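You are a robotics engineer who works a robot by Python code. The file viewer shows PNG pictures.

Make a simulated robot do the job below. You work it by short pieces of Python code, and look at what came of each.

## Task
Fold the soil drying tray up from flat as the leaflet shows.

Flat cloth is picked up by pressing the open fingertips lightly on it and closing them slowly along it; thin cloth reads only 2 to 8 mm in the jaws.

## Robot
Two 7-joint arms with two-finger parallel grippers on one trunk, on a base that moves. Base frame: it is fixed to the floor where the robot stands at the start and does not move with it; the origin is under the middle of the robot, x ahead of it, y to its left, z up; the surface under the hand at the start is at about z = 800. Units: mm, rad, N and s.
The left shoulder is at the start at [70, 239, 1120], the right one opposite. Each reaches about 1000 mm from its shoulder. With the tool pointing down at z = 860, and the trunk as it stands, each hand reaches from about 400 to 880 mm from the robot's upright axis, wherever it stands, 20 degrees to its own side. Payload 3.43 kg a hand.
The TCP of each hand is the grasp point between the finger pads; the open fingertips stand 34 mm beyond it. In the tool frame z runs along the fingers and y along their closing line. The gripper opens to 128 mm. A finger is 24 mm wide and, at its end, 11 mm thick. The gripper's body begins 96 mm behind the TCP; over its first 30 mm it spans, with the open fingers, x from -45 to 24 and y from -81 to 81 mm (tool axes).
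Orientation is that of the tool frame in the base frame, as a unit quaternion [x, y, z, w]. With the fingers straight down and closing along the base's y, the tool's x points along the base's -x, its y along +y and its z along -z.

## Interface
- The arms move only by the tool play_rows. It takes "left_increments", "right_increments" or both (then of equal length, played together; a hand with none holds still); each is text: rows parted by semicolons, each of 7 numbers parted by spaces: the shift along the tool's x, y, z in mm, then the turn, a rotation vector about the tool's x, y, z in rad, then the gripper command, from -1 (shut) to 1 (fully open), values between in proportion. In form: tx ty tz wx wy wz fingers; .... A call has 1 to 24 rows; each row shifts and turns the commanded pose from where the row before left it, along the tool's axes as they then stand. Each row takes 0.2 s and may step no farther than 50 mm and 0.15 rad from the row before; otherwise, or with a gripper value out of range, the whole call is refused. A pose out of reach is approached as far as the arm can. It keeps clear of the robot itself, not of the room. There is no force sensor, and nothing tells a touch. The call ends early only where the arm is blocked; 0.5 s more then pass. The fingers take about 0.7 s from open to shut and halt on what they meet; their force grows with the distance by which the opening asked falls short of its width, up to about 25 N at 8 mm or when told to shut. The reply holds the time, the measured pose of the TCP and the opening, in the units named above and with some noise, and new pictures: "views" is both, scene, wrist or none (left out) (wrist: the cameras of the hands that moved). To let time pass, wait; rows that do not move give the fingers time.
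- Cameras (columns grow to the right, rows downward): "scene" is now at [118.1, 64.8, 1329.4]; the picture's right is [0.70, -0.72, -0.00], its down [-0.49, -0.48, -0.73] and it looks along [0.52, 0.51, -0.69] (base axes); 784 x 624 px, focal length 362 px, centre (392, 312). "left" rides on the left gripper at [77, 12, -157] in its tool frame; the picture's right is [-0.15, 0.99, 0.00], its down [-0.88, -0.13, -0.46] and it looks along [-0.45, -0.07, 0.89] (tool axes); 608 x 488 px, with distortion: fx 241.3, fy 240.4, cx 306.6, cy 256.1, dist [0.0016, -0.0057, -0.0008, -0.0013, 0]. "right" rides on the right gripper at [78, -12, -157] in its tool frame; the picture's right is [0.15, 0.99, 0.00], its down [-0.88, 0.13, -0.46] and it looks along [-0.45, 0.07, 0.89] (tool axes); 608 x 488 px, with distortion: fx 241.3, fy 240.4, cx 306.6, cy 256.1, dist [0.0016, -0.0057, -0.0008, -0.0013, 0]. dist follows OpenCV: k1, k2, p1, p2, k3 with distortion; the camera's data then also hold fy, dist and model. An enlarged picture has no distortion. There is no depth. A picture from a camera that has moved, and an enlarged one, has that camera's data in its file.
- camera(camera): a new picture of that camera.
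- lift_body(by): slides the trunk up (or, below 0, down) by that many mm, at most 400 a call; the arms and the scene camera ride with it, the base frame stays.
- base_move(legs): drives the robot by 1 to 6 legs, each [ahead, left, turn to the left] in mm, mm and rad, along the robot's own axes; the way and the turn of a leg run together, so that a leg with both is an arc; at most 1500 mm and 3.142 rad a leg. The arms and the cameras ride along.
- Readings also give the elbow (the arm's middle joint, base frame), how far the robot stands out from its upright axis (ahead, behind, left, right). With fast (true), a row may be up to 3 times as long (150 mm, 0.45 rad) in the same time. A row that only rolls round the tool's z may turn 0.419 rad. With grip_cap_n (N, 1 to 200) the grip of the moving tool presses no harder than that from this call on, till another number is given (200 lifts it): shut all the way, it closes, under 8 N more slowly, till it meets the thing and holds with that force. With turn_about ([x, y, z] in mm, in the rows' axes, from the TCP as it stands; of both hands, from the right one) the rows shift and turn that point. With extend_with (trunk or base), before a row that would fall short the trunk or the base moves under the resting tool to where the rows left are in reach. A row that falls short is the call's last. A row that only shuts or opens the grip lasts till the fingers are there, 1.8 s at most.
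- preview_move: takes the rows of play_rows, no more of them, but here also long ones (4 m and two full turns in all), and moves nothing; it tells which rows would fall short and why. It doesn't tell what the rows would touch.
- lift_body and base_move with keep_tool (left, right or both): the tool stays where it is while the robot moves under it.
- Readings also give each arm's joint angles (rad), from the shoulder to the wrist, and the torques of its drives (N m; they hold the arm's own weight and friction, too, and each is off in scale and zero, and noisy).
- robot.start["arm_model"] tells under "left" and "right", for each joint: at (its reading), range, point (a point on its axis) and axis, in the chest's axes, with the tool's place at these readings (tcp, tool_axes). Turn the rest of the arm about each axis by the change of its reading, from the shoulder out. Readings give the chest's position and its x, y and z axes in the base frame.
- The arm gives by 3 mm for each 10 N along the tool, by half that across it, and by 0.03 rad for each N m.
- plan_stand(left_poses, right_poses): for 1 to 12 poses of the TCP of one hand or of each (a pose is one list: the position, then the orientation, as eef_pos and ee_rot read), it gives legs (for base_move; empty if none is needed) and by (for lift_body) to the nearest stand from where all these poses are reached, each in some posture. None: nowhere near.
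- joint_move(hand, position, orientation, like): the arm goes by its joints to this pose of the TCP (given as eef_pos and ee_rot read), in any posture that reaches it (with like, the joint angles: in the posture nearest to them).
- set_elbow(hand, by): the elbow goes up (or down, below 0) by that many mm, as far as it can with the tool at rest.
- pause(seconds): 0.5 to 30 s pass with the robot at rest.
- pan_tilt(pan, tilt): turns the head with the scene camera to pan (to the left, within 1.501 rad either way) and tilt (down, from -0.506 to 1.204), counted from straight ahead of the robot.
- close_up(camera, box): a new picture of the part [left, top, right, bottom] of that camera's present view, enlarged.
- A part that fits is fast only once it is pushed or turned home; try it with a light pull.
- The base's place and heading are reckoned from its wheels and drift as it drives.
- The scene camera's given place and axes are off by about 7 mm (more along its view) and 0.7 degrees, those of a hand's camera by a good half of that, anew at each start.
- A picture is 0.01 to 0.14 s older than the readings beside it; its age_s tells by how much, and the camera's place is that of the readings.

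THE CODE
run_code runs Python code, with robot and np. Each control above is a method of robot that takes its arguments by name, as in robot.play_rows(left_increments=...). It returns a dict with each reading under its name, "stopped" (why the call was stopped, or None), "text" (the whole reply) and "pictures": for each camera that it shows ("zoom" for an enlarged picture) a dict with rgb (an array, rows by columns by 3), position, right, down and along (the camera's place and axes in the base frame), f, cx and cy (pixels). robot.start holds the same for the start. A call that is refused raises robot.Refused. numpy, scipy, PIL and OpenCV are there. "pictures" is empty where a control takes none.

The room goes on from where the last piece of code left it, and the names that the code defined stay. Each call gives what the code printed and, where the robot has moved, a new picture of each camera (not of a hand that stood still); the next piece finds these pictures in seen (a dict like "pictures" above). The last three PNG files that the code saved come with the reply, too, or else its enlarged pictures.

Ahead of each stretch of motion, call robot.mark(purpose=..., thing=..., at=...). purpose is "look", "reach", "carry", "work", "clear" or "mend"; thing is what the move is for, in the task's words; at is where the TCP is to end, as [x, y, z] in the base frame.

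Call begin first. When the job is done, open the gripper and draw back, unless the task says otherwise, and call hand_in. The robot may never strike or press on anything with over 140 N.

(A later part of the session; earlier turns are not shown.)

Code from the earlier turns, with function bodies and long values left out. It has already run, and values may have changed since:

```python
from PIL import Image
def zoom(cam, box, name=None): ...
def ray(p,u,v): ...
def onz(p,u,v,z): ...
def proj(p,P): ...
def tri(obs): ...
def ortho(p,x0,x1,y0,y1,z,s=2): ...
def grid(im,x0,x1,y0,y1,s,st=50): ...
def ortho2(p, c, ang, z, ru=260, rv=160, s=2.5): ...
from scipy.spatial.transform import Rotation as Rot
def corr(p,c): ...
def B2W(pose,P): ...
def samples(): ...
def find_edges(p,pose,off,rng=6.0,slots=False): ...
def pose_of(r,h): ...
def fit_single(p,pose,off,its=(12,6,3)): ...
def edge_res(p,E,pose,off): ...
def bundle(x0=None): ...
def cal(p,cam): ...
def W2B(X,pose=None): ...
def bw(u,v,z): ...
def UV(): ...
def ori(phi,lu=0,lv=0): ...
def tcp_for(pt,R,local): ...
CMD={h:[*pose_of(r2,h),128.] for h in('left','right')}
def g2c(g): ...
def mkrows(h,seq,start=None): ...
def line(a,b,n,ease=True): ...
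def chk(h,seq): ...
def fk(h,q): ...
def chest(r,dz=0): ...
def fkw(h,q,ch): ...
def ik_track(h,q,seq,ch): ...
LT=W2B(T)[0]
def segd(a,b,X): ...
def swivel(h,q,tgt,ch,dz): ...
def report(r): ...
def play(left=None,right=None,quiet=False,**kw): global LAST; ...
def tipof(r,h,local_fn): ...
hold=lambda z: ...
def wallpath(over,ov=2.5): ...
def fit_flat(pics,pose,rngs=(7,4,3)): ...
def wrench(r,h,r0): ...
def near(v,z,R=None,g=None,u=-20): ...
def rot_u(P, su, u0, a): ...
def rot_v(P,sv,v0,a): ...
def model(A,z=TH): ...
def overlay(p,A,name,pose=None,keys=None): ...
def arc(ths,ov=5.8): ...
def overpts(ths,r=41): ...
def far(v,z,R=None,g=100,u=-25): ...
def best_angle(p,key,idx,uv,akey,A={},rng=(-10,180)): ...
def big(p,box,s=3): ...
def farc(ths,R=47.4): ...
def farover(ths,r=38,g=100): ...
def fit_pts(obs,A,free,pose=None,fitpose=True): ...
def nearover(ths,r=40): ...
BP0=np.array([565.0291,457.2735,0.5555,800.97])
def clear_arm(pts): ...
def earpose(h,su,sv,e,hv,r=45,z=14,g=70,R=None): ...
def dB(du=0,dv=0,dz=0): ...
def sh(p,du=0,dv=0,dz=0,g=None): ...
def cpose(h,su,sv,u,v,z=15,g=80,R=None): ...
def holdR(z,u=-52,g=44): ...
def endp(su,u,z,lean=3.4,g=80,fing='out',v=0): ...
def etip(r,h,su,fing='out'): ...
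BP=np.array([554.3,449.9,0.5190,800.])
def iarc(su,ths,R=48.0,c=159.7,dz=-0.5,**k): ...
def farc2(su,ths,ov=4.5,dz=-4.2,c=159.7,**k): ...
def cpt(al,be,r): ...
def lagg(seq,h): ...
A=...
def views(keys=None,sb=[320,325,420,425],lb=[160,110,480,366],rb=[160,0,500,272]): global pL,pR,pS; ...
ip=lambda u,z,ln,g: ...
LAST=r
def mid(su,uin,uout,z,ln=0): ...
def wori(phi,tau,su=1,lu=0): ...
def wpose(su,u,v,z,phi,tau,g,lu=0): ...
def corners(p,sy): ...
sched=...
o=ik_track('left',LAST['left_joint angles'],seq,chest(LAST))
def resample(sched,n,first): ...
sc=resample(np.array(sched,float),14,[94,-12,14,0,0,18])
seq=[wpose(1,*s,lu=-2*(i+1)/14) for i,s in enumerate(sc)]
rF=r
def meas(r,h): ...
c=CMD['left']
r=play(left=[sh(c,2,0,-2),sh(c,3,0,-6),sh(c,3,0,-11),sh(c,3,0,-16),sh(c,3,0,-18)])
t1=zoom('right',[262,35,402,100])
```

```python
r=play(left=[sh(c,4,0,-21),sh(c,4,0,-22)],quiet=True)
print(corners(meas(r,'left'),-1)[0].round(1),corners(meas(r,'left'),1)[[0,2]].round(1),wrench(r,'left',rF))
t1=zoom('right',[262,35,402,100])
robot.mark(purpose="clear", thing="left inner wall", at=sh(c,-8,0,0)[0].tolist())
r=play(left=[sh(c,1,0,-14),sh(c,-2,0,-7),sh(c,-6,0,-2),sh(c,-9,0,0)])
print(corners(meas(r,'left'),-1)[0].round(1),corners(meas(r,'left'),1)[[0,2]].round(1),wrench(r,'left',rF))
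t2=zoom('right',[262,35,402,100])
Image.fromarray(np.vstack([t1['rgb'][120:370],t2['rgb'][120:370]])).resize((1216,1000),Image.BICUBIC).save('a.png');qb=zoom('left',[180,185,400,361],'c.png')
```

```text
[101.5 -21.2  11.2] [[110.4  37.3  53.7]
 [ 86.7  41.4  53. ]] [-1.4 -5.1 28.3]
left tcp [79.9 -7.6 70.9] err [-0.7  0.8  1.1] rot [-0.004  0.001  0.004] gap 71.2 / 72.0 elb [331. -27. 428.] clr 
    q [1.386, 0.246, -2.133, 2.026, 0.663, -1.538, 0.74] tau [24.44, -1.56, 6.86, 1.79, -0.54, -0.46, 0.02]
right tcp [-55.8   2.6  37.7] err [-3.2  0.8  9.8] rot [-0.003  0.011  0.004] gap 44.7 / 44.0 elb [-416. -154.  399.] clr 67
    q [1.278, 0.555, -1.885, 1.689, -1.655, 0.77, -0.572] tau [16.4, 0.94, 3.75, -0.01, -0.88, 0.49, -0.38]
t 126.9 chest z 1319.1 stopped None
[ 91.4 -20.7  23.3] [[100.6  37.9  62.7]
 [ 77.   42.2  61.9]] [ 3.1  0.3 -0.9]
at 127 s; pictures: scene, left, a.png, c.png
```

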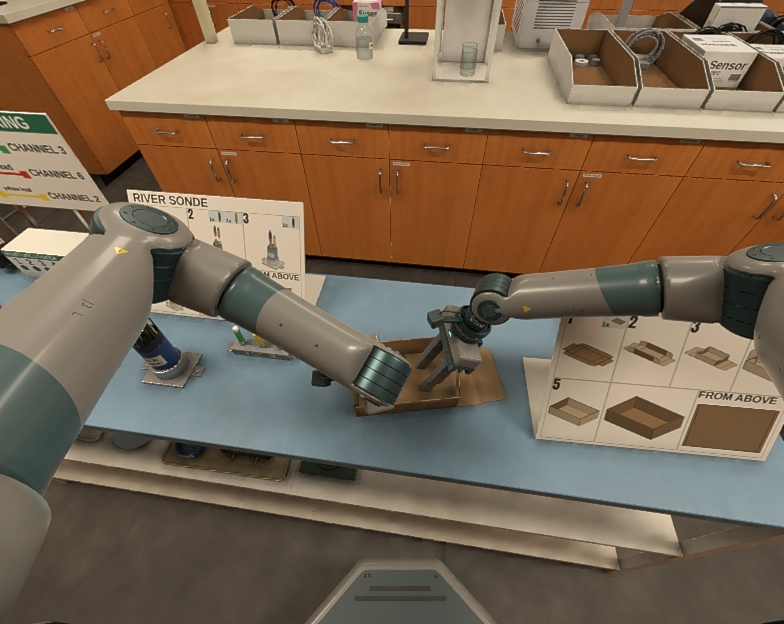

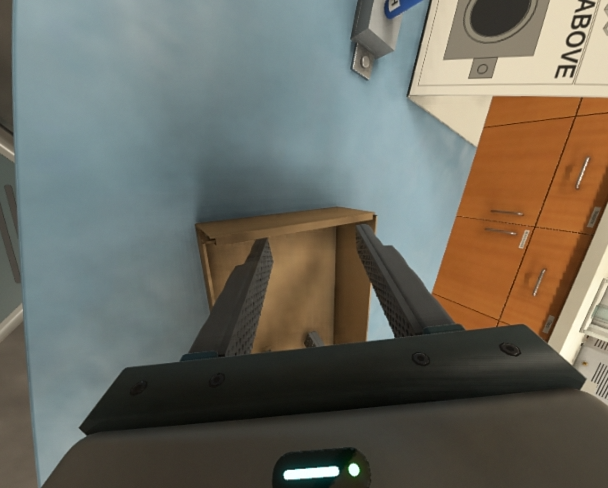

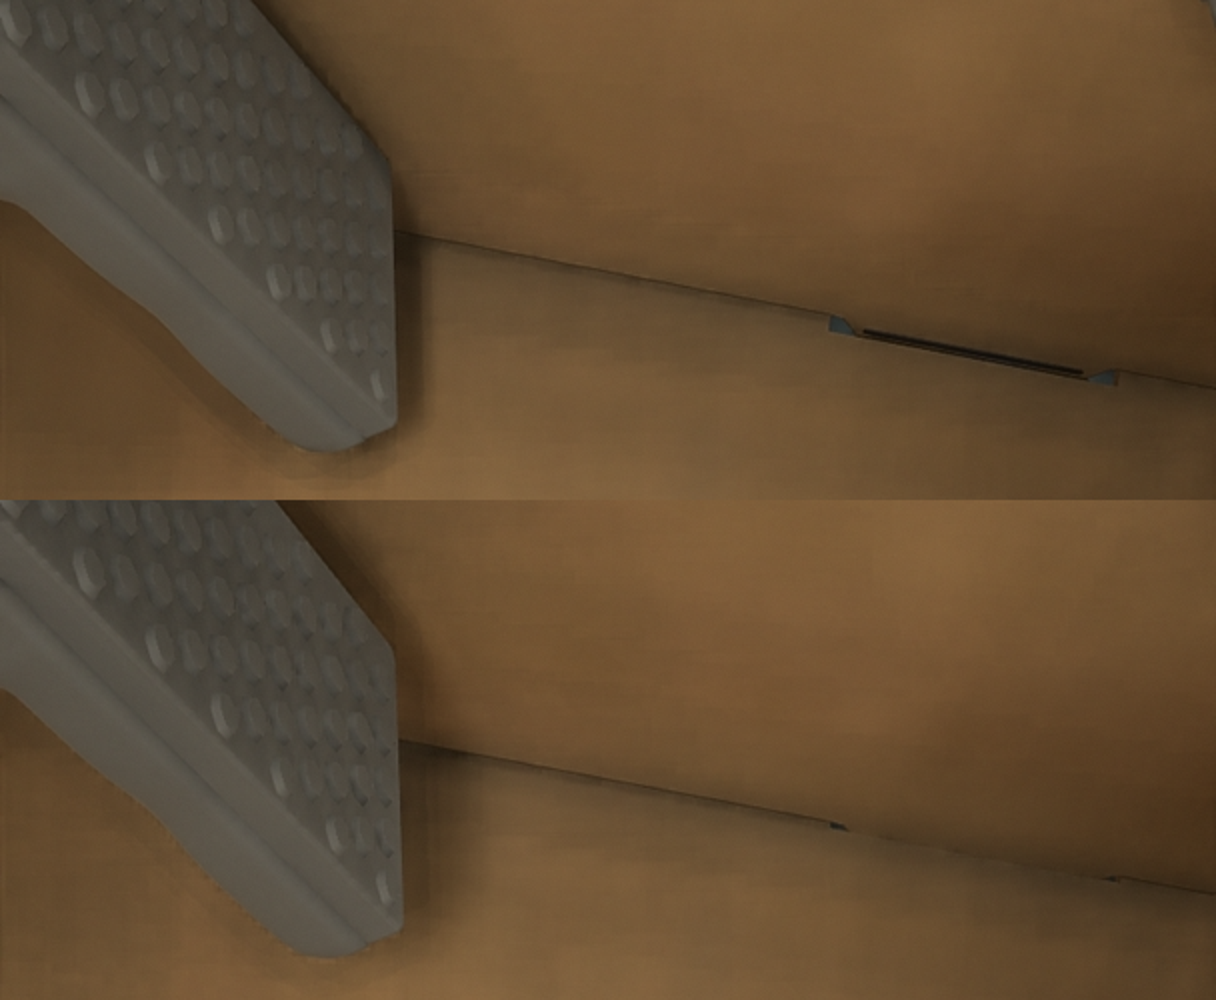

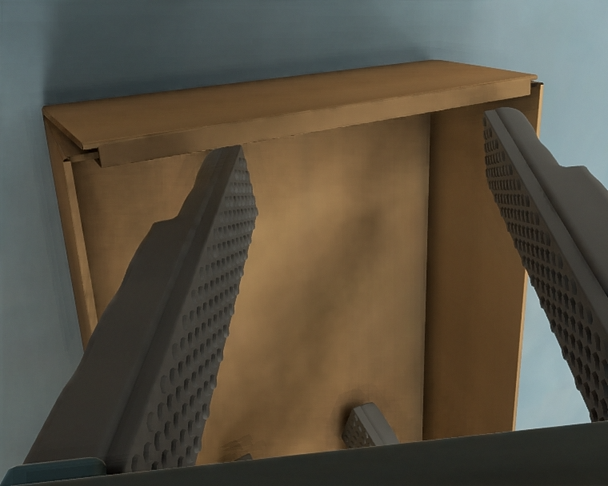

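```python
RhL=ori(-90,lu=22)
def holdL(z,u=54,g=50): return [tcp_for((u,0,z),RhL,[12,0,34]),RhL,g]
robot.mark(purpose="reach", thing="floor of the tray", at=holdL(1.5)[0].tolist())
c=CMD['left'];a=sh(c,-9,1,0)
sl=[a]+line(a,holdL(9),7)+[holdL(1),holdL(-4.5)]
print(chk('left',sl),[corners(p,1)[0].round().tolist() for p in sl[:5]])
r=play(left=sl)
cr=CMD['right'];Re=ori(-90)
upR=[tcp_for((-58,0,66),Re,[0,0,34]),Re,80]
b=sh(cr,0,0,26);sr=[sh(cr,0,0,10),b]+line(b,upR,5,ease=False)
robot.mark(purpose="carry", thing="soil drying tray", at=sh(holdL(1.5),85)[0].tolist())
c=CMD['left'];sl=[c]*6+line(c,sh(c,85),7)+[sh(c,85,0,-5.5)]
print(chk('right',sr),chk('left',sl))
r=play(sl,sr)
BP[:2]+=dB(85)[:2]
A.update({('w',1):84,('w',-1):84,('e',1,1):90,('e',1,-1):90})
pS=cal(zoom('scene',[280,320,470,450]),'scene');overlay(pS,A,'a.png')
pR=cal(zoom('right',[130,30,470,302]),'right');overlay(pR,A,'b.png')
```

```text
[9.055 0.135] [[92.0, 38.0, 62.0], [89.0, 38.0, 55.0], [84.0, 37.0, 46.0], [77.0, 36.0, 37.0], [70.0, 33.0, 27.0]]
left tcp [55.4  1.1 36.6] err [-0.2  1.1  5.1] rot [-0.001  0.001  0.002] gap 51.9 / 50 elb [431. -45. 434.] clr 
    q [1.388, 0.482, -2.07, 1.773, 1.283, -0.661, -0.072] tau [20.51, -0.94, 3.76, -0.05, -0.25, -0.19, -0.01]
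right tcp [-55.7   2.5  37.7] err [-3.   0.8  9.8] rot [-0.003  0.011  0.004] gap 44.7 / 44.0 elb [-416. -154.  399.] clr 70
    q [1.276, 0.553, -1.885, 1.684, -1.655, 0.768, -0.576] tau [15.48, 0.02, 3.68, 1.81, -0.47, 0.6, -0.19]
t 129.2 chest z 1321.5 stopped None
[16.     0.084] [15.117  0.   ]
left tcp [135.4   2.6  37.2] err [-5.2  2.6 11.2] rot [-0.003 -0.014  0.001] gap 50.1 / 50 elb [498. -74. 449.] clr 
    q [1.419, 0.651, -2.128, 1.831, 1.344, -0.595, -0.23] tau [15.04, 4.35, -2.37, -3.98, -1.07, -3.05, -0.03]
right tcp [-60.2  -2.3 100.1] err [-2.2 -2.3  0.1] rot [-0.001  0.003  0.   ] gap 79.8 / 80.0 elb [-352. -100.  482.] clr 169
    q [1.51, 0.374, -2.0, 1.78, -1.737, 1.143, -0.213] tau [27.56, -1.49, 10.52, 1.81, 0.1, -0.3, -0.18]
t 133.0 chest z 1320.8 stopped None
at 133 s; pictures: scene, right, left, a.png, b.png
```

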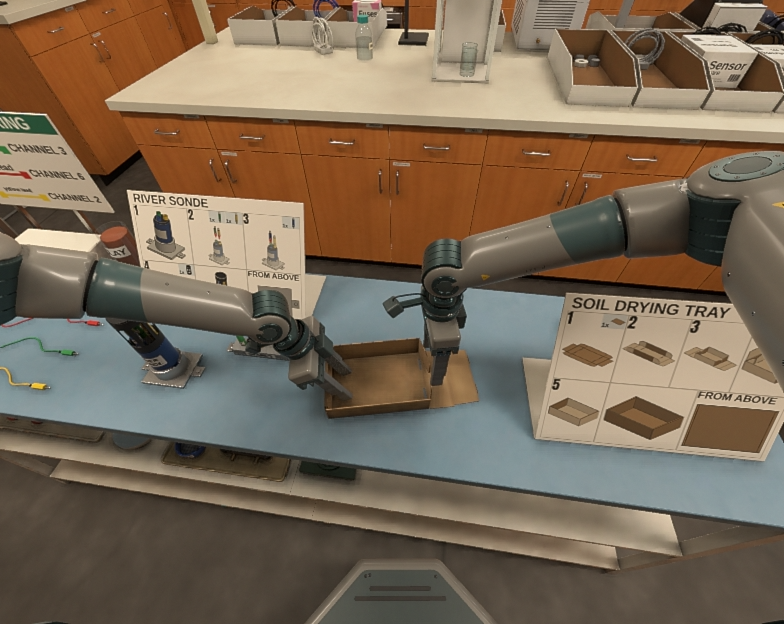

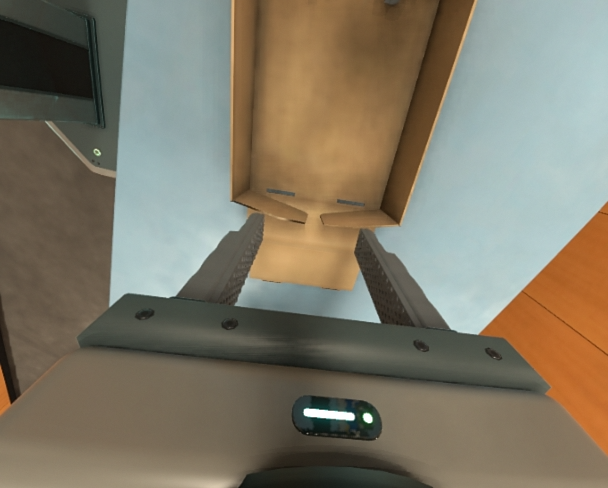

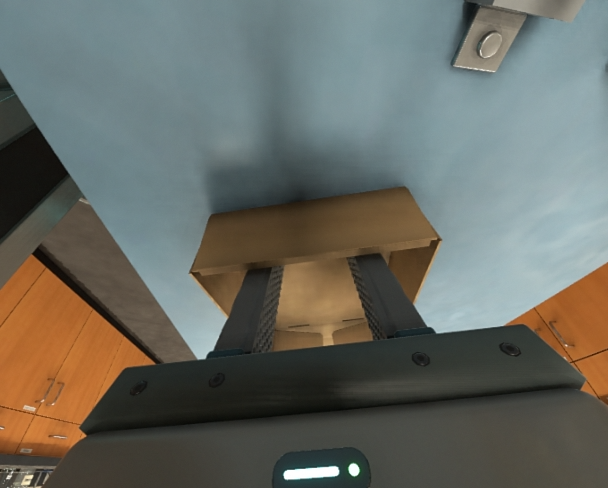

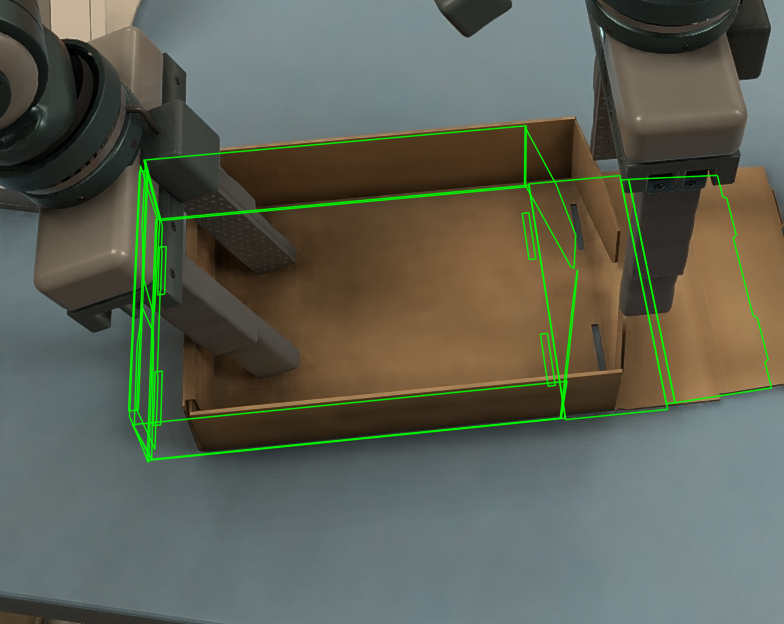

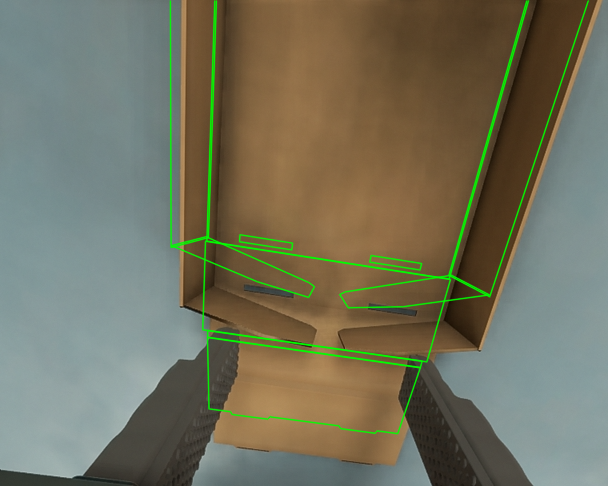

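```python
po,A=fit_pts([(pS,('slot',-1,-1),None,(599,347)),(pS,('slot',-1,1),None,(577,227)),(pS,('w',-1),2,(620,370)),(pS,('w',1),2,(573,119)),(pS,('w',-1),1,(190,411)),(pS,('w',-1),0,(203,449)),(pS,('in',-1),1,(766,168)),(pS,('end',-1),2,(720,399)),
 (pR,('slot',-1,-1),None,(268,291)),(pR,('slot',-1,1),None,(392,310)),(pR,('in',-1),10,(214,441)),(pR,('in',-1),1,(397,465)),(pR,('e',-1,-1),3,(311,346)),(pR,('e',-1,1),3,(345,348)),(pS,('e',-1,1),3,(618,232)),(pR,('w',-1),2,(182,306)),(pR,('w',1),2,(479,350))],
 A,[('w',-1),('w',1),('e',-1,-1),('e',-1,1)],pose=np.r_[BP[:2]-dB(30)[:2],BP[2:]])
BP=po;print(tipof(LAST,'left',lambda g:[12,0,34]),tipof(LAST,'right',lambda g:[12,0,34]),W2B(B2W(BP0,LT)))
overlay(pS,A,'a.png');overlay(pR,A,'b.png')
st=CMD['right'];q=LAST['right_joint angles']
for nm,tg in(('scoop',endp(-1,216,0)),('over',endp(-1,83,58,lean=15,g=20)),('down',mid(-1,95,108,20)),('W',wpose(-1,101,22,15,-80,33,72))):
    q=ik_track('right',q,line(st,tg,10),chest(LAST))[-1][0];st=tg;pts=fkw('right',q,chest(LAST))[2];print(nm,q.round(2),W2B(pts[[3,5]]).round().tolist(),clear_arm(pts))
```

```text
pose [528.3801 502.2284   0.5211 800.    ] {('w', -1): 84.9, ('w', 1): 85.5, ('e', 1, 1): 90.0, ('e', -1, 1): 77.9, ('e', 1, -1): 90.0, ('e', -1, -1): 77.1, ('sp', 1): 90.0, ('in', 1): 90.0, ('end', 1): 90.0} res [1.  1.  1.5 0.8 0.1 1.5 2.9 1.4 0.2 0.7 1.5 1.9 0.3 0.9 1.1 0.9 1.2]
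[75.0088 -0.5575  1.2078] [-106.3959   -5.9103   66.1329] [[-338.5984   -3.8295  257.837 ]]
scoop [ 1.48  0.44 -2.15  1.7  -1.73  0.92 -1.92] [[-441.0, -121.0, 466.0], [-192.0, 0.0, 272.0]] 101
over [ 1.5   0.4  -2.03  1.75 -1.64  0.86 -1.89] [[-422.0, -111.0, 477.0], [-143.0, 0.0, 321.0]] 150
down [ 1.5   0.27 -2.13  1.67 -1.71  1.01 -1.78] [[-370.0, -91.0, 474.0], [-102.0, 0.0, 290.0]] 159
W [ 1.39  0.03 -2.08  0.99 -1.08  1.51 -0.99] [[-270.0, -80.0, 427.0], [-69.0, 135.0, 261.0]] 164
at 133 s; pictures: a.png, b.png
```

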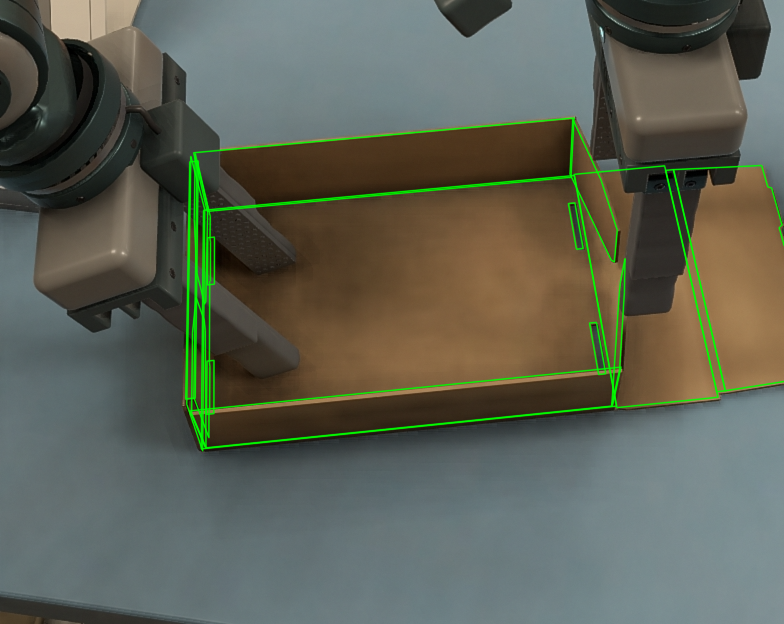

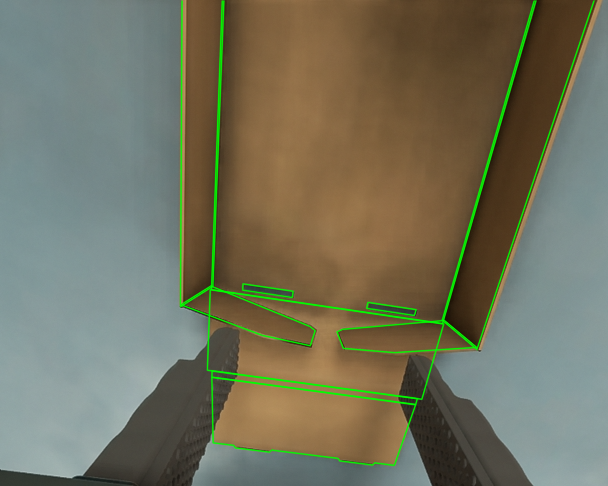

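```python
c=CMD['left'];sl=[sh(c,-2,1,0),sh(c,-4.5,2,0)]
seq=[cpose('right',-1,1,u,g/2,z=z,g=g) for u,z,g in[(-122,63,80),(-128,46,80),(-127,26,80),(-118,17,80),(-100,17,80),(-82,17,80),(-69,17,86),(-63,17,97),(-62,17,102),(-62,17,102)]]
robot.mark(purpose="work", thing="right ears of the tray", at=seq[-1][0].tolist())
r=play(sl,seq)
zz=zoom('right',[160,90,460,330],'c.png')
c=CMD['right'];a=sh(c,-76,0,0,g=80);b=endp(-1,215.5,11);b=sh(b,0,1.8,0)
s=[sh(c,-6,0,0,g=88),sh(c,-24,0,0,g=80),sh(c,-50,0,0,g=80),a]
m_=line(a,b,12,ease=False)
for i,p in enumerate(m_): p[0]=a[0]+(b[0]-a[0])*(1-(1-(i+1)/12)**2)
s+=m_+[sh(b,0,0,-6),sh(b,0.5,0,-9)]
print(chk('right',s),min(clear_arm(x[1]) for x in ik_track('right',LAST['right_joint angles'],s,chest(LAST))))
robot.mark(purpose="reach", thing="right end flap of the tray", at=s[-1][0].tolist())
r=play(right=s);rG=r
print(etip(r,'right',-1))
A['e',-1,-1]=A['e',-1,1]=85
pR=cal(zoom('right',[150,70,500,350]),'right');overlay(pR,A,'a.png')
m1=zoom('right',[205,170,305,250],'b.png')
```

```text
left tcp [76.8 -0.5 37.2] err [-1.   0.8 11.2] rot [ 0.003 -0.004  0.001] gap 50.1 / 50 elb [439. -76. 448.] clr 
    q [1.424, 0.644, -2.126, 1.831, 1.347, -0.611, -0.223] tau [17.11, 1.14, 1.34, -4.33, -1.27, -0.94, -0.03]
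right tcp [-73.2   0.8  52.2] err [-1.2 -1.   2.7] rot [ 0.001 -0.003 -0.002] gap 102.0 / 102 elb [-358.  -94.  444.] clr 147
    q [1.424, 0.253, -2.012, 1.648, -1.768, 1.114, -0.197] tau [26.35, -1.01, 10.03, 3.03, 0.16, -0.24, -0.3]
t 136.0 chest z 1318.8 stopped None
[26.     0.131] 103
left tcp [76.9 -0.  37.6] err [-0.9  1.3 11.6] rot [ 0.001 -0.003  0.001] gap 50.1 / 50 elb [439. -76. 448.] clr 
    q [1.426, 0.644, -2.128, 1.831, 1.347, -0.611, -0.223] tau [16.76, 0.44, 1.49, -4.01, -1.23, -0.78, 0.0]
right tcp [-178.8    0.9   38.9] err [-1.7 -0.9  0.6] rot [-0.001 -0.002  0.001] gap 80.8 / 80 elb [-443. -120.  471.] clr 103
    q [1.492, 0.454, -2.152, 1.714, -1.735, 0.92, -1.916] tau [26.17, -0.96, 9.73, 2.2, 0.29, -0.28, -0.13]
t 140.0 chest z 1318.8 stopped None
[-217.1921    0.9845    2.6265]
at 140 s; pictures: scene, right, c.png, a.png, b.png
```

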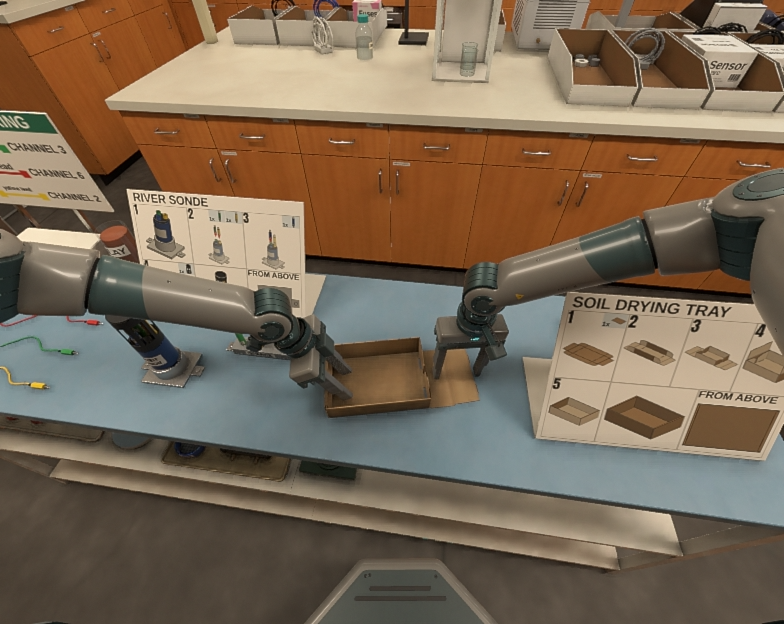

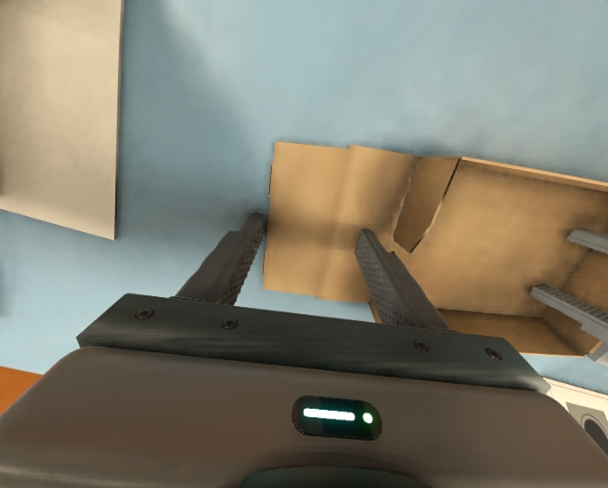

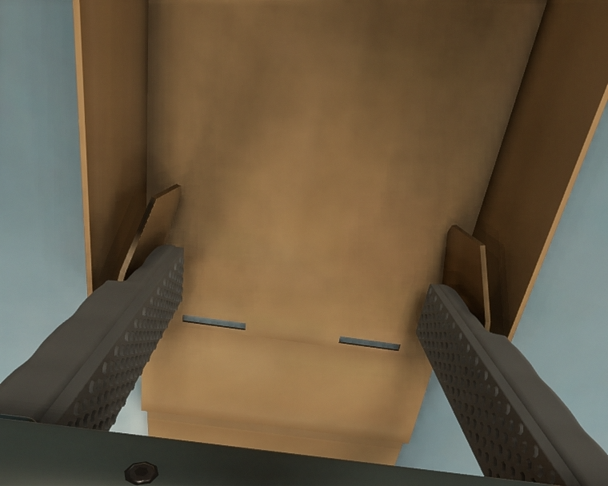

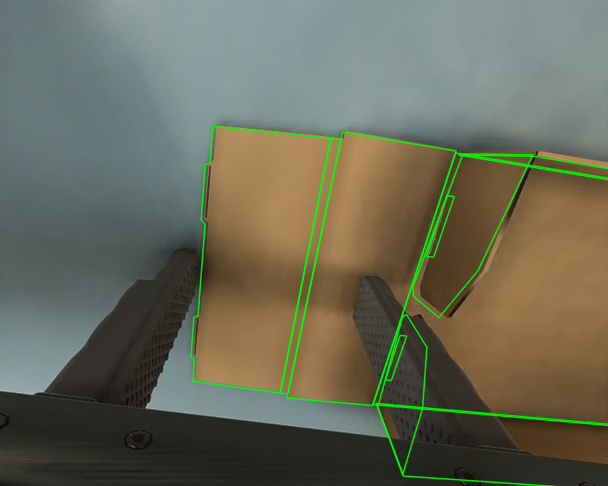

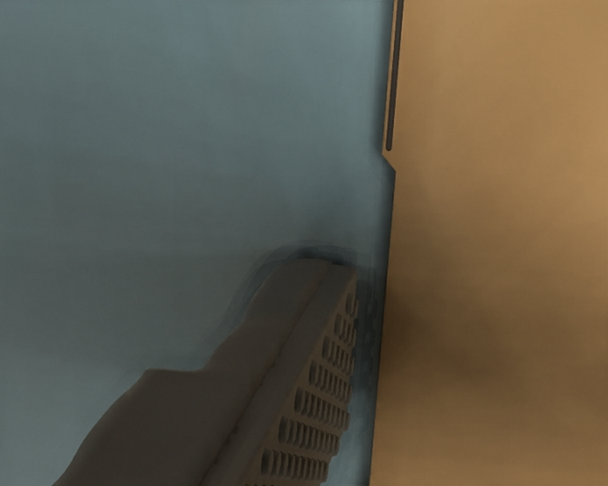

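```python
def rp(u,z,**k):
    k.setdefault('lean',3.0);return sh(endp(-1,u-1.7,z,**k),0,1.0,0)
robot.mark(purpose="reach", thing="tip edge of the right end flap", at=rp(213,0)[0].tolist())
r=play(right=[rp(u,z) for u,z in((216,-1),(215.2,-3.8),(211.5,-4.0),(208.4,-4.0),(207,-4.0),(207,-4.0))],grip_cap_n=9)
print(etip(r,'right',-1),etip(r,'right',-1,'in'),wrench(r,'right',rG))
m1=zoom('right',[205,170,305,250]);Image.fromarray(big(m1,(260,220,460,420))).save('a.png');k1=zoom('scene',[420,335,500,399],'b.png')
```

```text
left tcp [76.8  0.1 37.6] err [-1.   1.4 11.6] rot [ 0.002 -0.001  0.001] gap 50.1 / 50 elb [434. -73. 449.] clr 
    q [1.428, 0.644, -2.128, 1.831, 1.351, -0.613, -0.225] tau [16.37, -0.23, 1.72, -3.14, -1.0, -0.48, -0.03]
right tcp [-174.4    0.9   35.3] err [-7.3 -0.1  3.3] rot [-0.    -0.028 -0.005] gap 82.1 / 80 elb [-425. -115.  469.] clr 110
    q [1.499, 0.415, -2.173, 1.702, -1.738, 0.935, -1.88] tau [23.2, -6.21, 11.82, 3.11, 0.5, -3.15, -0.22]
t 141.3 chest z 1316.7 stopped None
[-214.6255    0.6947    0.2952] [-132.5518    1.1406    2.3256] [-11.5  -3.1   8.5]
at 141 s; pictures: scene, right, a.png, b.png
```

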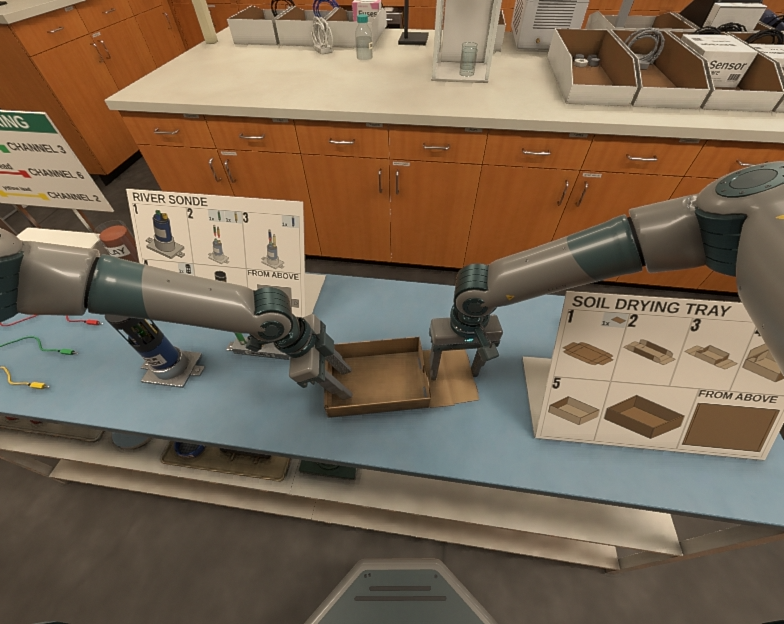

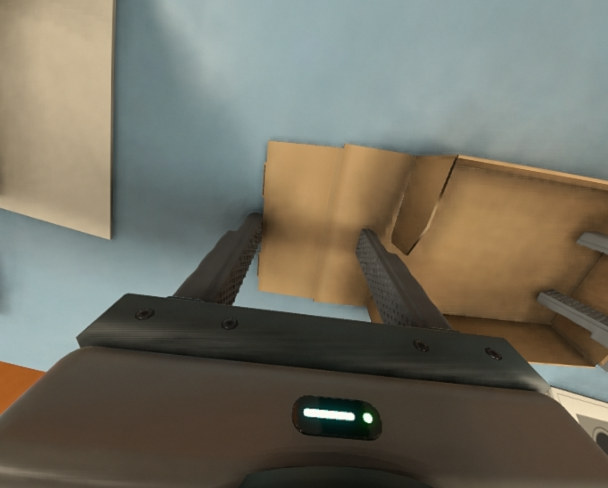

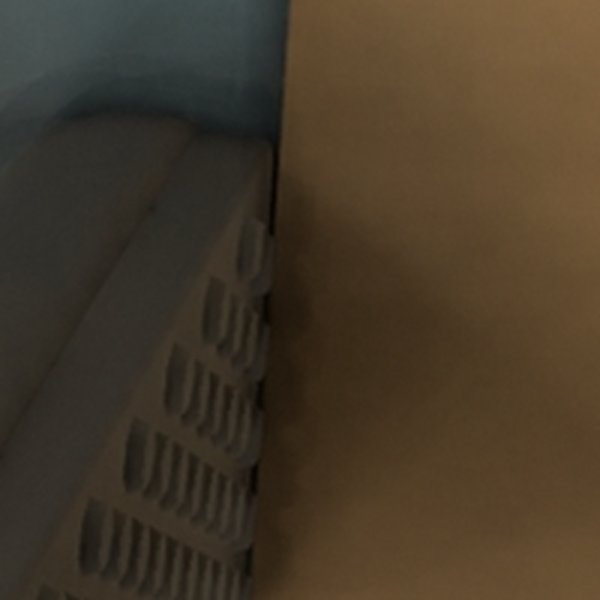

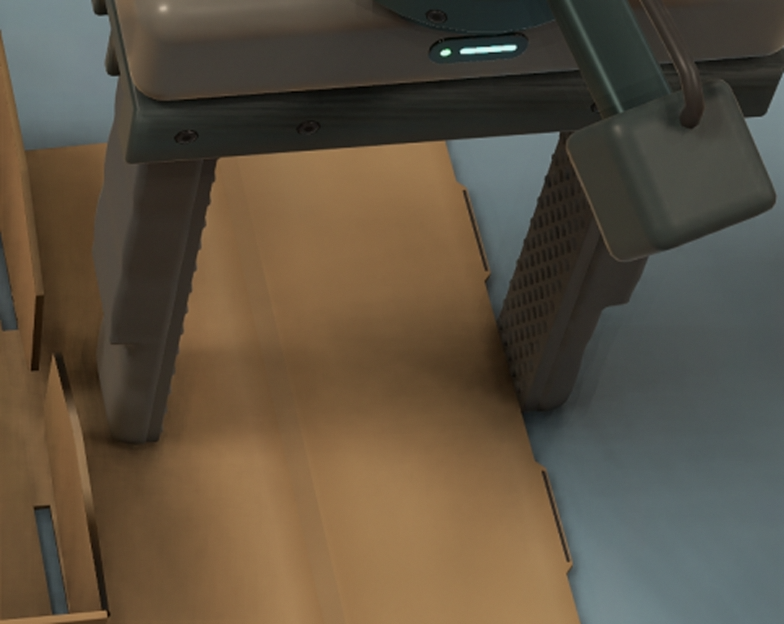

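```python
def rarc(ths,R=49.3,c=160.4,dz=-0.5,**k): return [rp(c+R*np.cos(t),R*np.sin(t)+dz,**k) for t in np.radians(ths)]
robot.mark(purpose="work", thing="right end flap of the tray", at=rarc([17])[0][0].tolist())
r=play(right=[rp(208,-2.6),rp(209,-0.8),rp(209.6,1.5)]+rarc([6,11,17]))
print(etip(r,'right',-1),etip(r,'right',-1,'in'),wrench(r,'right',rG))
m1=zoom('right',[205,170,305,250]);Image.fromarray(big(m1,(260,220,460,420))).save('a.png')
A['sp',-1]=A['in',-1]=8.5;k1=cal(zoom('scene',[415,335,505,415]),'scene');overlay(k1,A,'b.png',keys=['in','end'])
```

```text
left tcp [76.8  0.1 37.6] err [-1.   1.4 11.6] rot [ 0.002 -0.001  0.001] gap 50.1 / 50 elb [438. -72. 448.] clr 
    q [1.428, 0.644, -2.128, 1.833, 1.347, -0.613, -0.223] tau [16.82, 0.44, 1.58, -3.3, -1.11, -0.63, 0.03]
right tcp [-172.5    0.2   50.8] err [-4.8 -0.8  0.8] rot [ 0.002 -0.013 -0.003] gap 81.6 / 80 elb [-431. -116.  479.] clr 118
    q [1.522, 0.435, -2.161, 1.733, -1.723, 0.942, -1.885] tau [25.82, -4.3, 11.7, 3.93, 0.58, -1.84, -0.17]
t 143.0 chest z 1318.2 stopped None
[-211.919    -0.0211   15.2025] [-130.3841    0.2259   18.4515] [-6.7 -0.4  0.9]
at 143 s; pictures: scene, right, a.png, b.png
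```

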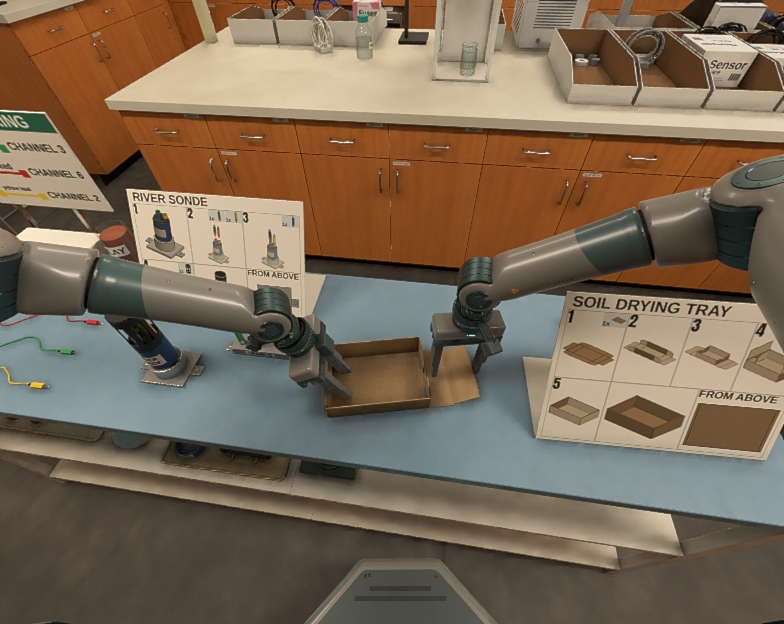

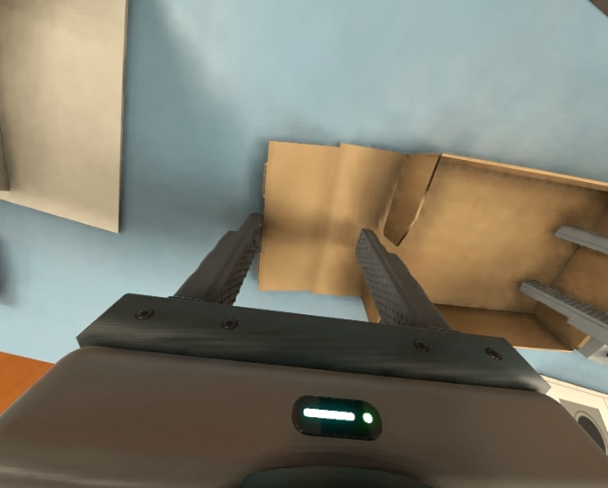

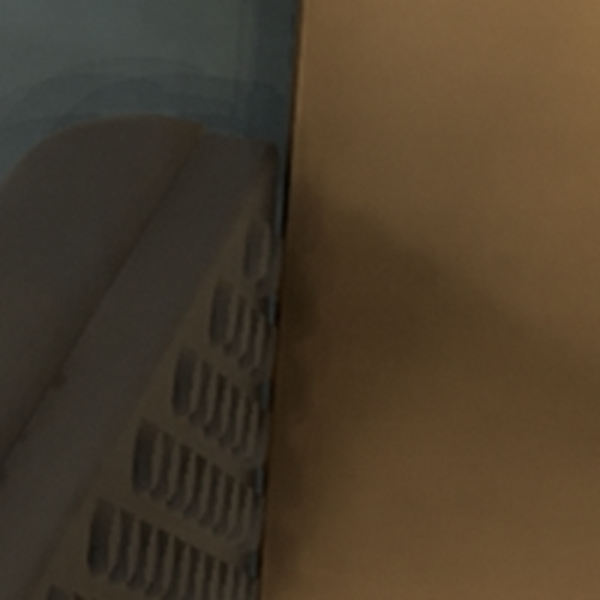

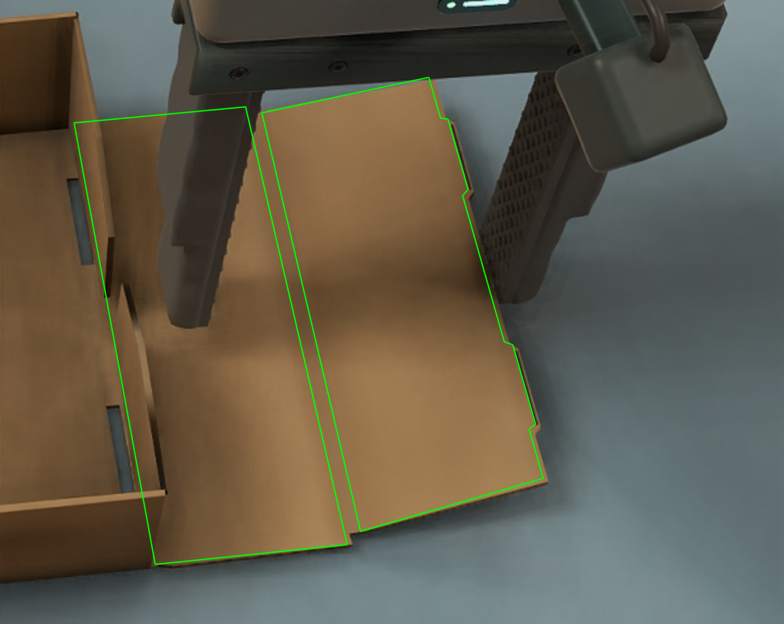

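```python
robot.mark(purpose="work", thing="right end flap of the tray", at=rp(164,33)[0].tolist())
seq=rarc([23,30,37,44,51],R=49.5,dz=-0.8)+[rp(183,37.3,lean=5.5),rp(173.5,35.5,lean=8),rp(164.5,33,lean=10)]
r=play(right=seq)
print(etip(r,'right',-1),etip(r,'right',-1,'in'),wrench(r,'right',rG))
A['end',-1]=10;A['sp',-1]=A['in',-1]=35
k1=cal(zoom('scene',[400,325,510,420]),'scene');overlay(k1,A,'a.png',keys=['in','end'])
pR=cal(zoom('right',[150,90,500,370]),'right');overlay(pR,A,'b.png',keys=['in','end'])
```

```text
left tcp [76.9  0.2 37.6] err [-1.   1.5 11.6] rot [ 0.001 -0.003 -0.002] gap 50.1 / 50 elb [434. -76. 447.] clr 
    q [1.428, 0.644, -2.126, 1.833, 1.349, -0.613, -0.225] tau [16.82, 0.26, 1.2, -3.27, -1.03, -0.78, 0.03]
right tcp [-132.6   -0.1   73.4] err [-3.3 -1.1 -0. ] rot [-0.003 -0.006 -0.002] gap 80.8 / 80 elb [-438. -117.  478.] clr 132
    q [1.517, 0.449, -2.089, 1.765, -1.684, 0.89, -1.899] tau [24.93, -2.52, 11.05, 3.77, 0.35, -1.23, -0.18]
t 145.2 chest z 1318.2 stopped None
[-166.6852   -0.0148   33.0905] [-87.036    0.077   46.6784] [-4.4 -0.4  1.8]
at 145 s; pictures: scene, right, a.png, b.png
```

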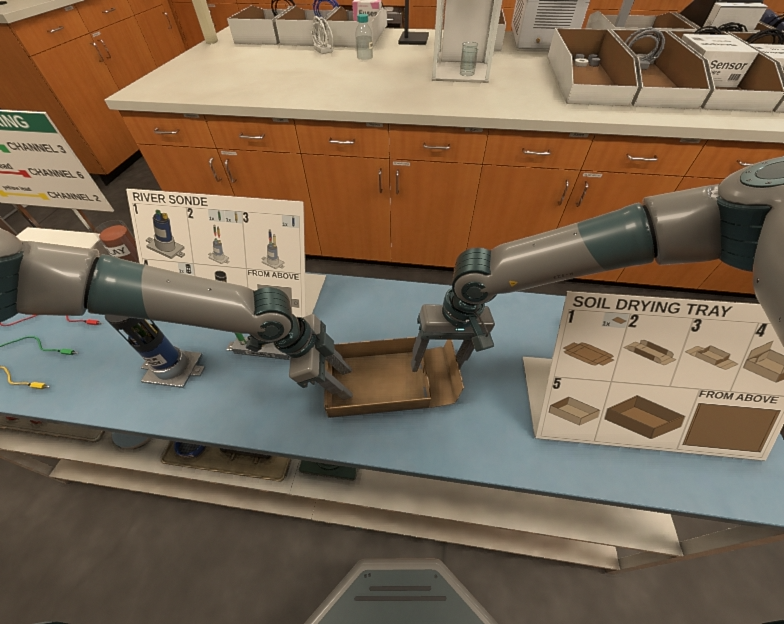

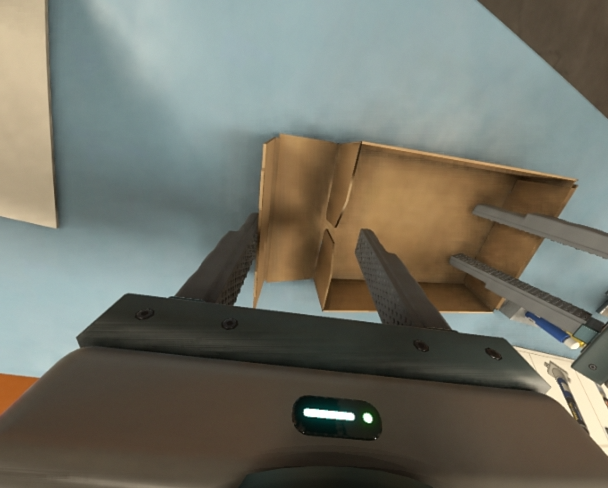

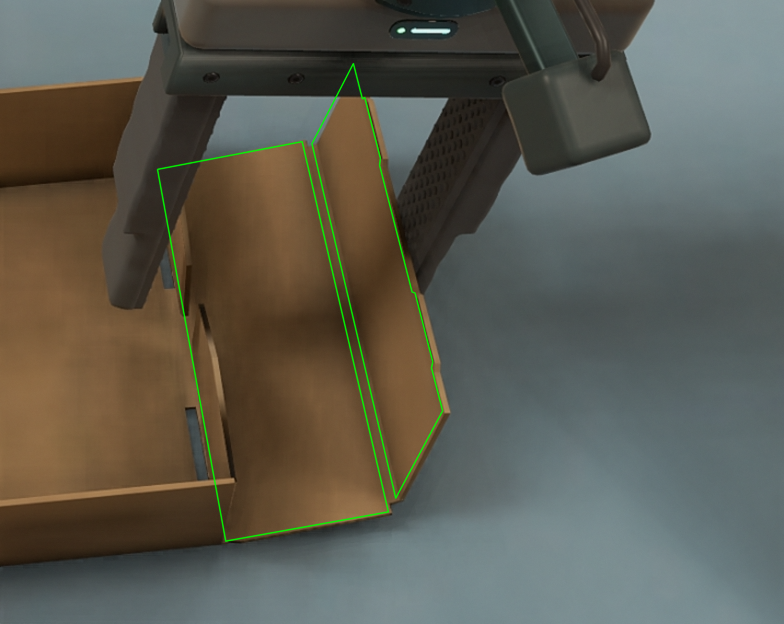

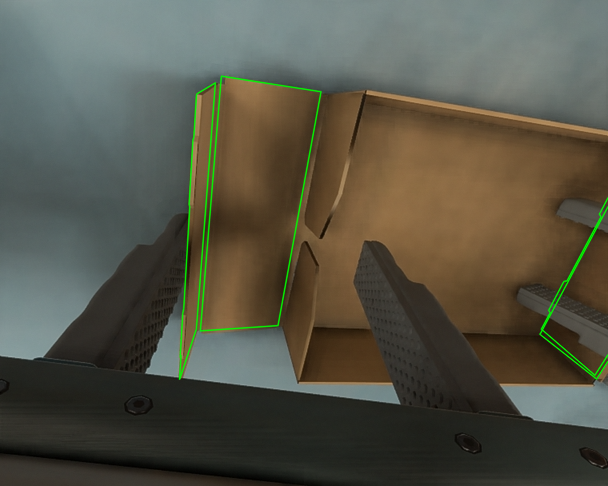

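```python
plan=[(14,75,11,74),(24,78,12,63),(37,80,13,52),(50,80,14,42),(63,80,15,35),(75,80,15,31),(84,79,15,28),(89,78,15,24)]
seq=[]
for k,(al,be,ln,g) in enumerate(plan):
    u,z=cpt(al,be,21);seq.append(rp(u-0.5,z-1.0-2.2*k/7,lean=ln,g=g));print(al,be,round(u,1),round(z,1))
seq+=[rp(u,z-3.2,lean=15,g=g) for g in(16,8,0)]
robot.mark(purpose="work", thing="right end wall of the tray", at=seq[-1][0].tolist())
r=play(right=lagg(seq,'right'),grip_cap_n=25)
print(etip(r,'right',-1),etip(r,'right',-1,'in'),wrench(r,'right',rG))
A['end',-1]=90;A['sp',-1]=A['in',-1]=39;A['e',-1,-1]=A['e',-1,1]=90
SB3=[375,325,475,425];RB3=[130,90,450,346];LB3=[260,280,420,408]
views(['in','end','floor'],sb=SB3,lb=LB3,rb=RB3)
```

```text
14 75 159.9 38.1
24 78 151.4 46.9
37 80 139.2 55.8
50 80 125.9 62.1
63 80 111.6 65.2
75 80 98.1 65.1
84 79 88.3 63.6
89 78 83.1 62.2
left tcp [76.9  0.4 37.6] err [-0.9  1.6 11.6] rot [ 0.001 -0.003 -0.002] gap 50.1 / 50 elb [433. -75. 448.] clr 
    q [1.424, 0.642, -2.128, 1.829, 1.349, -0.609, -0.227] tau [16.38, 0.56, 1.23, -3.19, -1.0, -0.91, 0.02]
right tcp [-91.   -0.9  92.8] err [-0.9 -1.9  0.9] rot [ 0.003  0.    -0.   ] gap 0.0 / 0 elb [-428. -116.  481.] clr 148
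    q [1.511, 0.424, -2.04, 1.766, -1.639, 0.85, -1.902] tau [25.27, 0.43, 10.18, 0.78, -0.26, -0.64, -0.14]
t 148.3 chest z 1318.4 stopped None
[-82.2335  -1.0196  59.963 ] [-82.2335  -1.0196  59.963 ] [-0.9 -3.5  3.4]
at 148 s; pictures: scene, right, a.png, b.png, c.png
```

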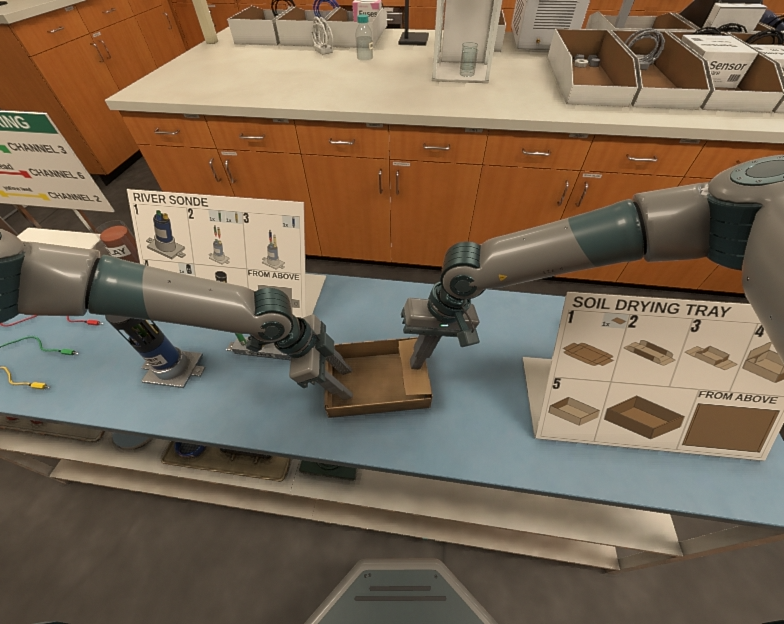

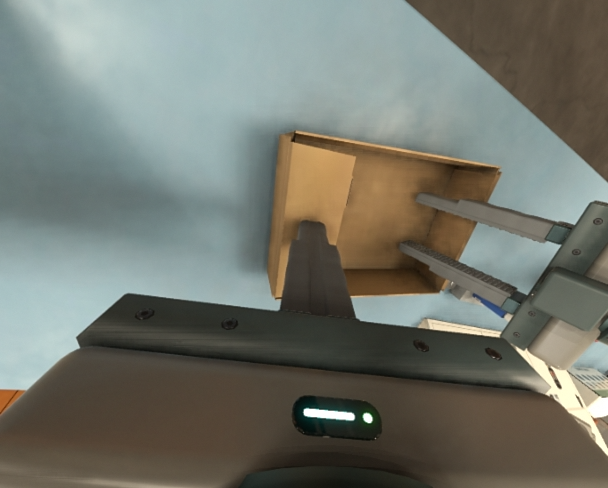

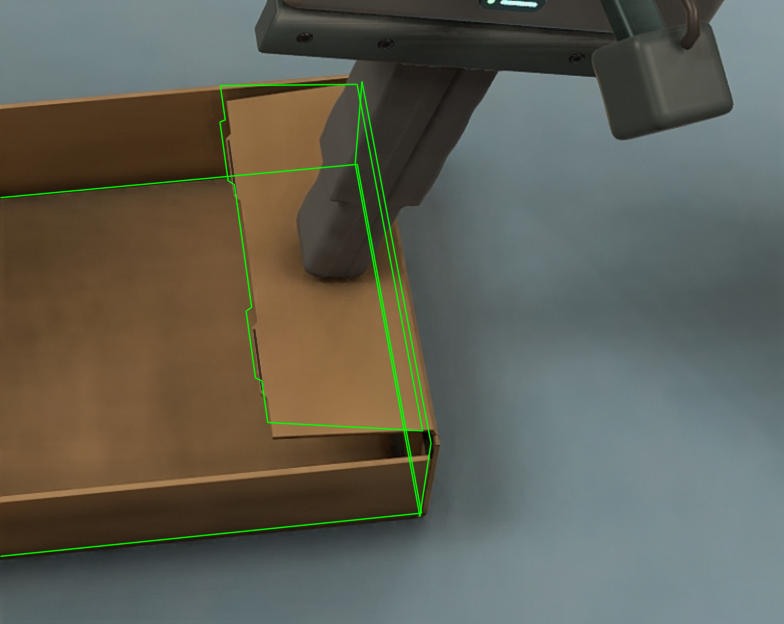

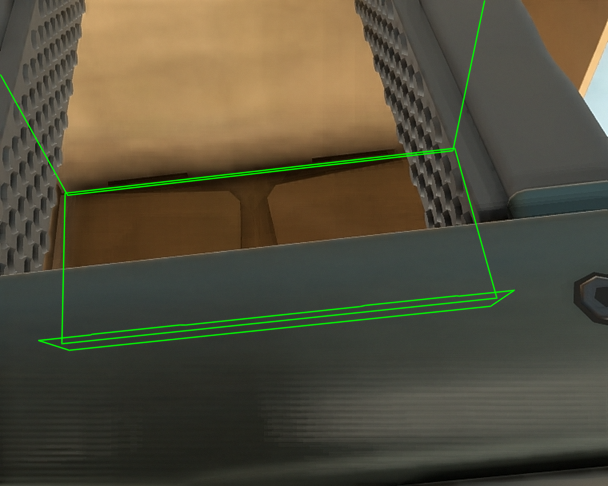

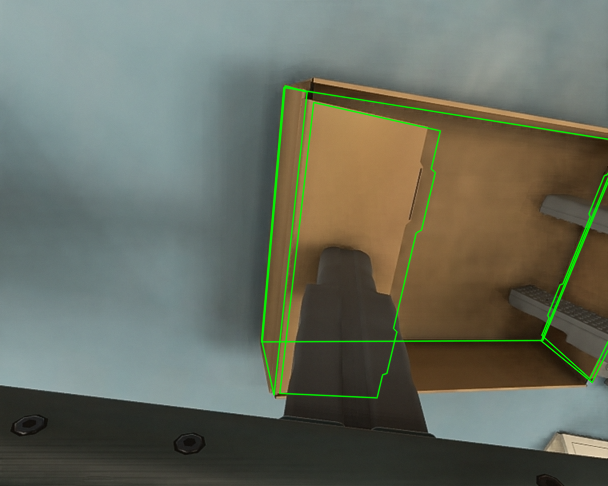

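```python
iq=lambda u,z,ln,g:rp(u,z,lean=ln,g=g,fing='in')
seq=[iq(83,58.5,9,0),iq(83,57.8,3,0),iq(83,57.2,-3,0),iq(83,57,-4,12),iq(83,57,-4,24),iq(83,56.5,-4,36),iq(83,55,-4,36),iq(83,49,-3,36),iq(83.5,42,-2,36),iq(84.5,35,-1,36),iq(87,29,0,32),iq(90.5,24,0,26)]
robot.mark(purpose="work", thing="right inner wall of the tray", at=seq[-1][0].tolist())
r=play(right=lagg(seq,'right'))
print(etip(r,'right',-1),etip(r,'right',-1,'in'),wrench(r,'right',rG))
A['end',-1]=88;A['sp',-1]=60;A['in',-1]=102
views(['in','end','floor'],sb=SB3,lb=LB3,rb=RB3)
```

```text
left tcp [76.9  0.5 37.6] err [-0.9  1.8 11.6] rot [ 0.001 -0.003 -0.002] gap 50.1 / 50 elb [433. -75. 448.] clr 
    q [1.422, 0.642, -2.128, 1.827, 1.347, -0.607, -0.227] tau [16.5, 1.13, 0.93, -3.5, -1.03, -1.05, 0.02]
right tcp [-104.1   -1.7   59.3] err [-2.3 -2.7  1.3] rot [0.003 0.005 0.001] gap 25.8 / 26 elb [-374.  -87.  480.] clr 163
    q [1.518, 0.281, -2.135, 1.693, -1.709, 1.0, -1.777] tau [27.27, 0.25, 8.72, 1.83, -0.11, -0.04, -0.2]
t 151.6 chest z 1320.4 stopped None
[-116.8175   -1.8113   25.2374] [-91.0178  -1.8337  25.3637] [ 1.7 -1.5  0.1]
at 152 s; pictures: scene, right, a.png, b.png, c.png
```

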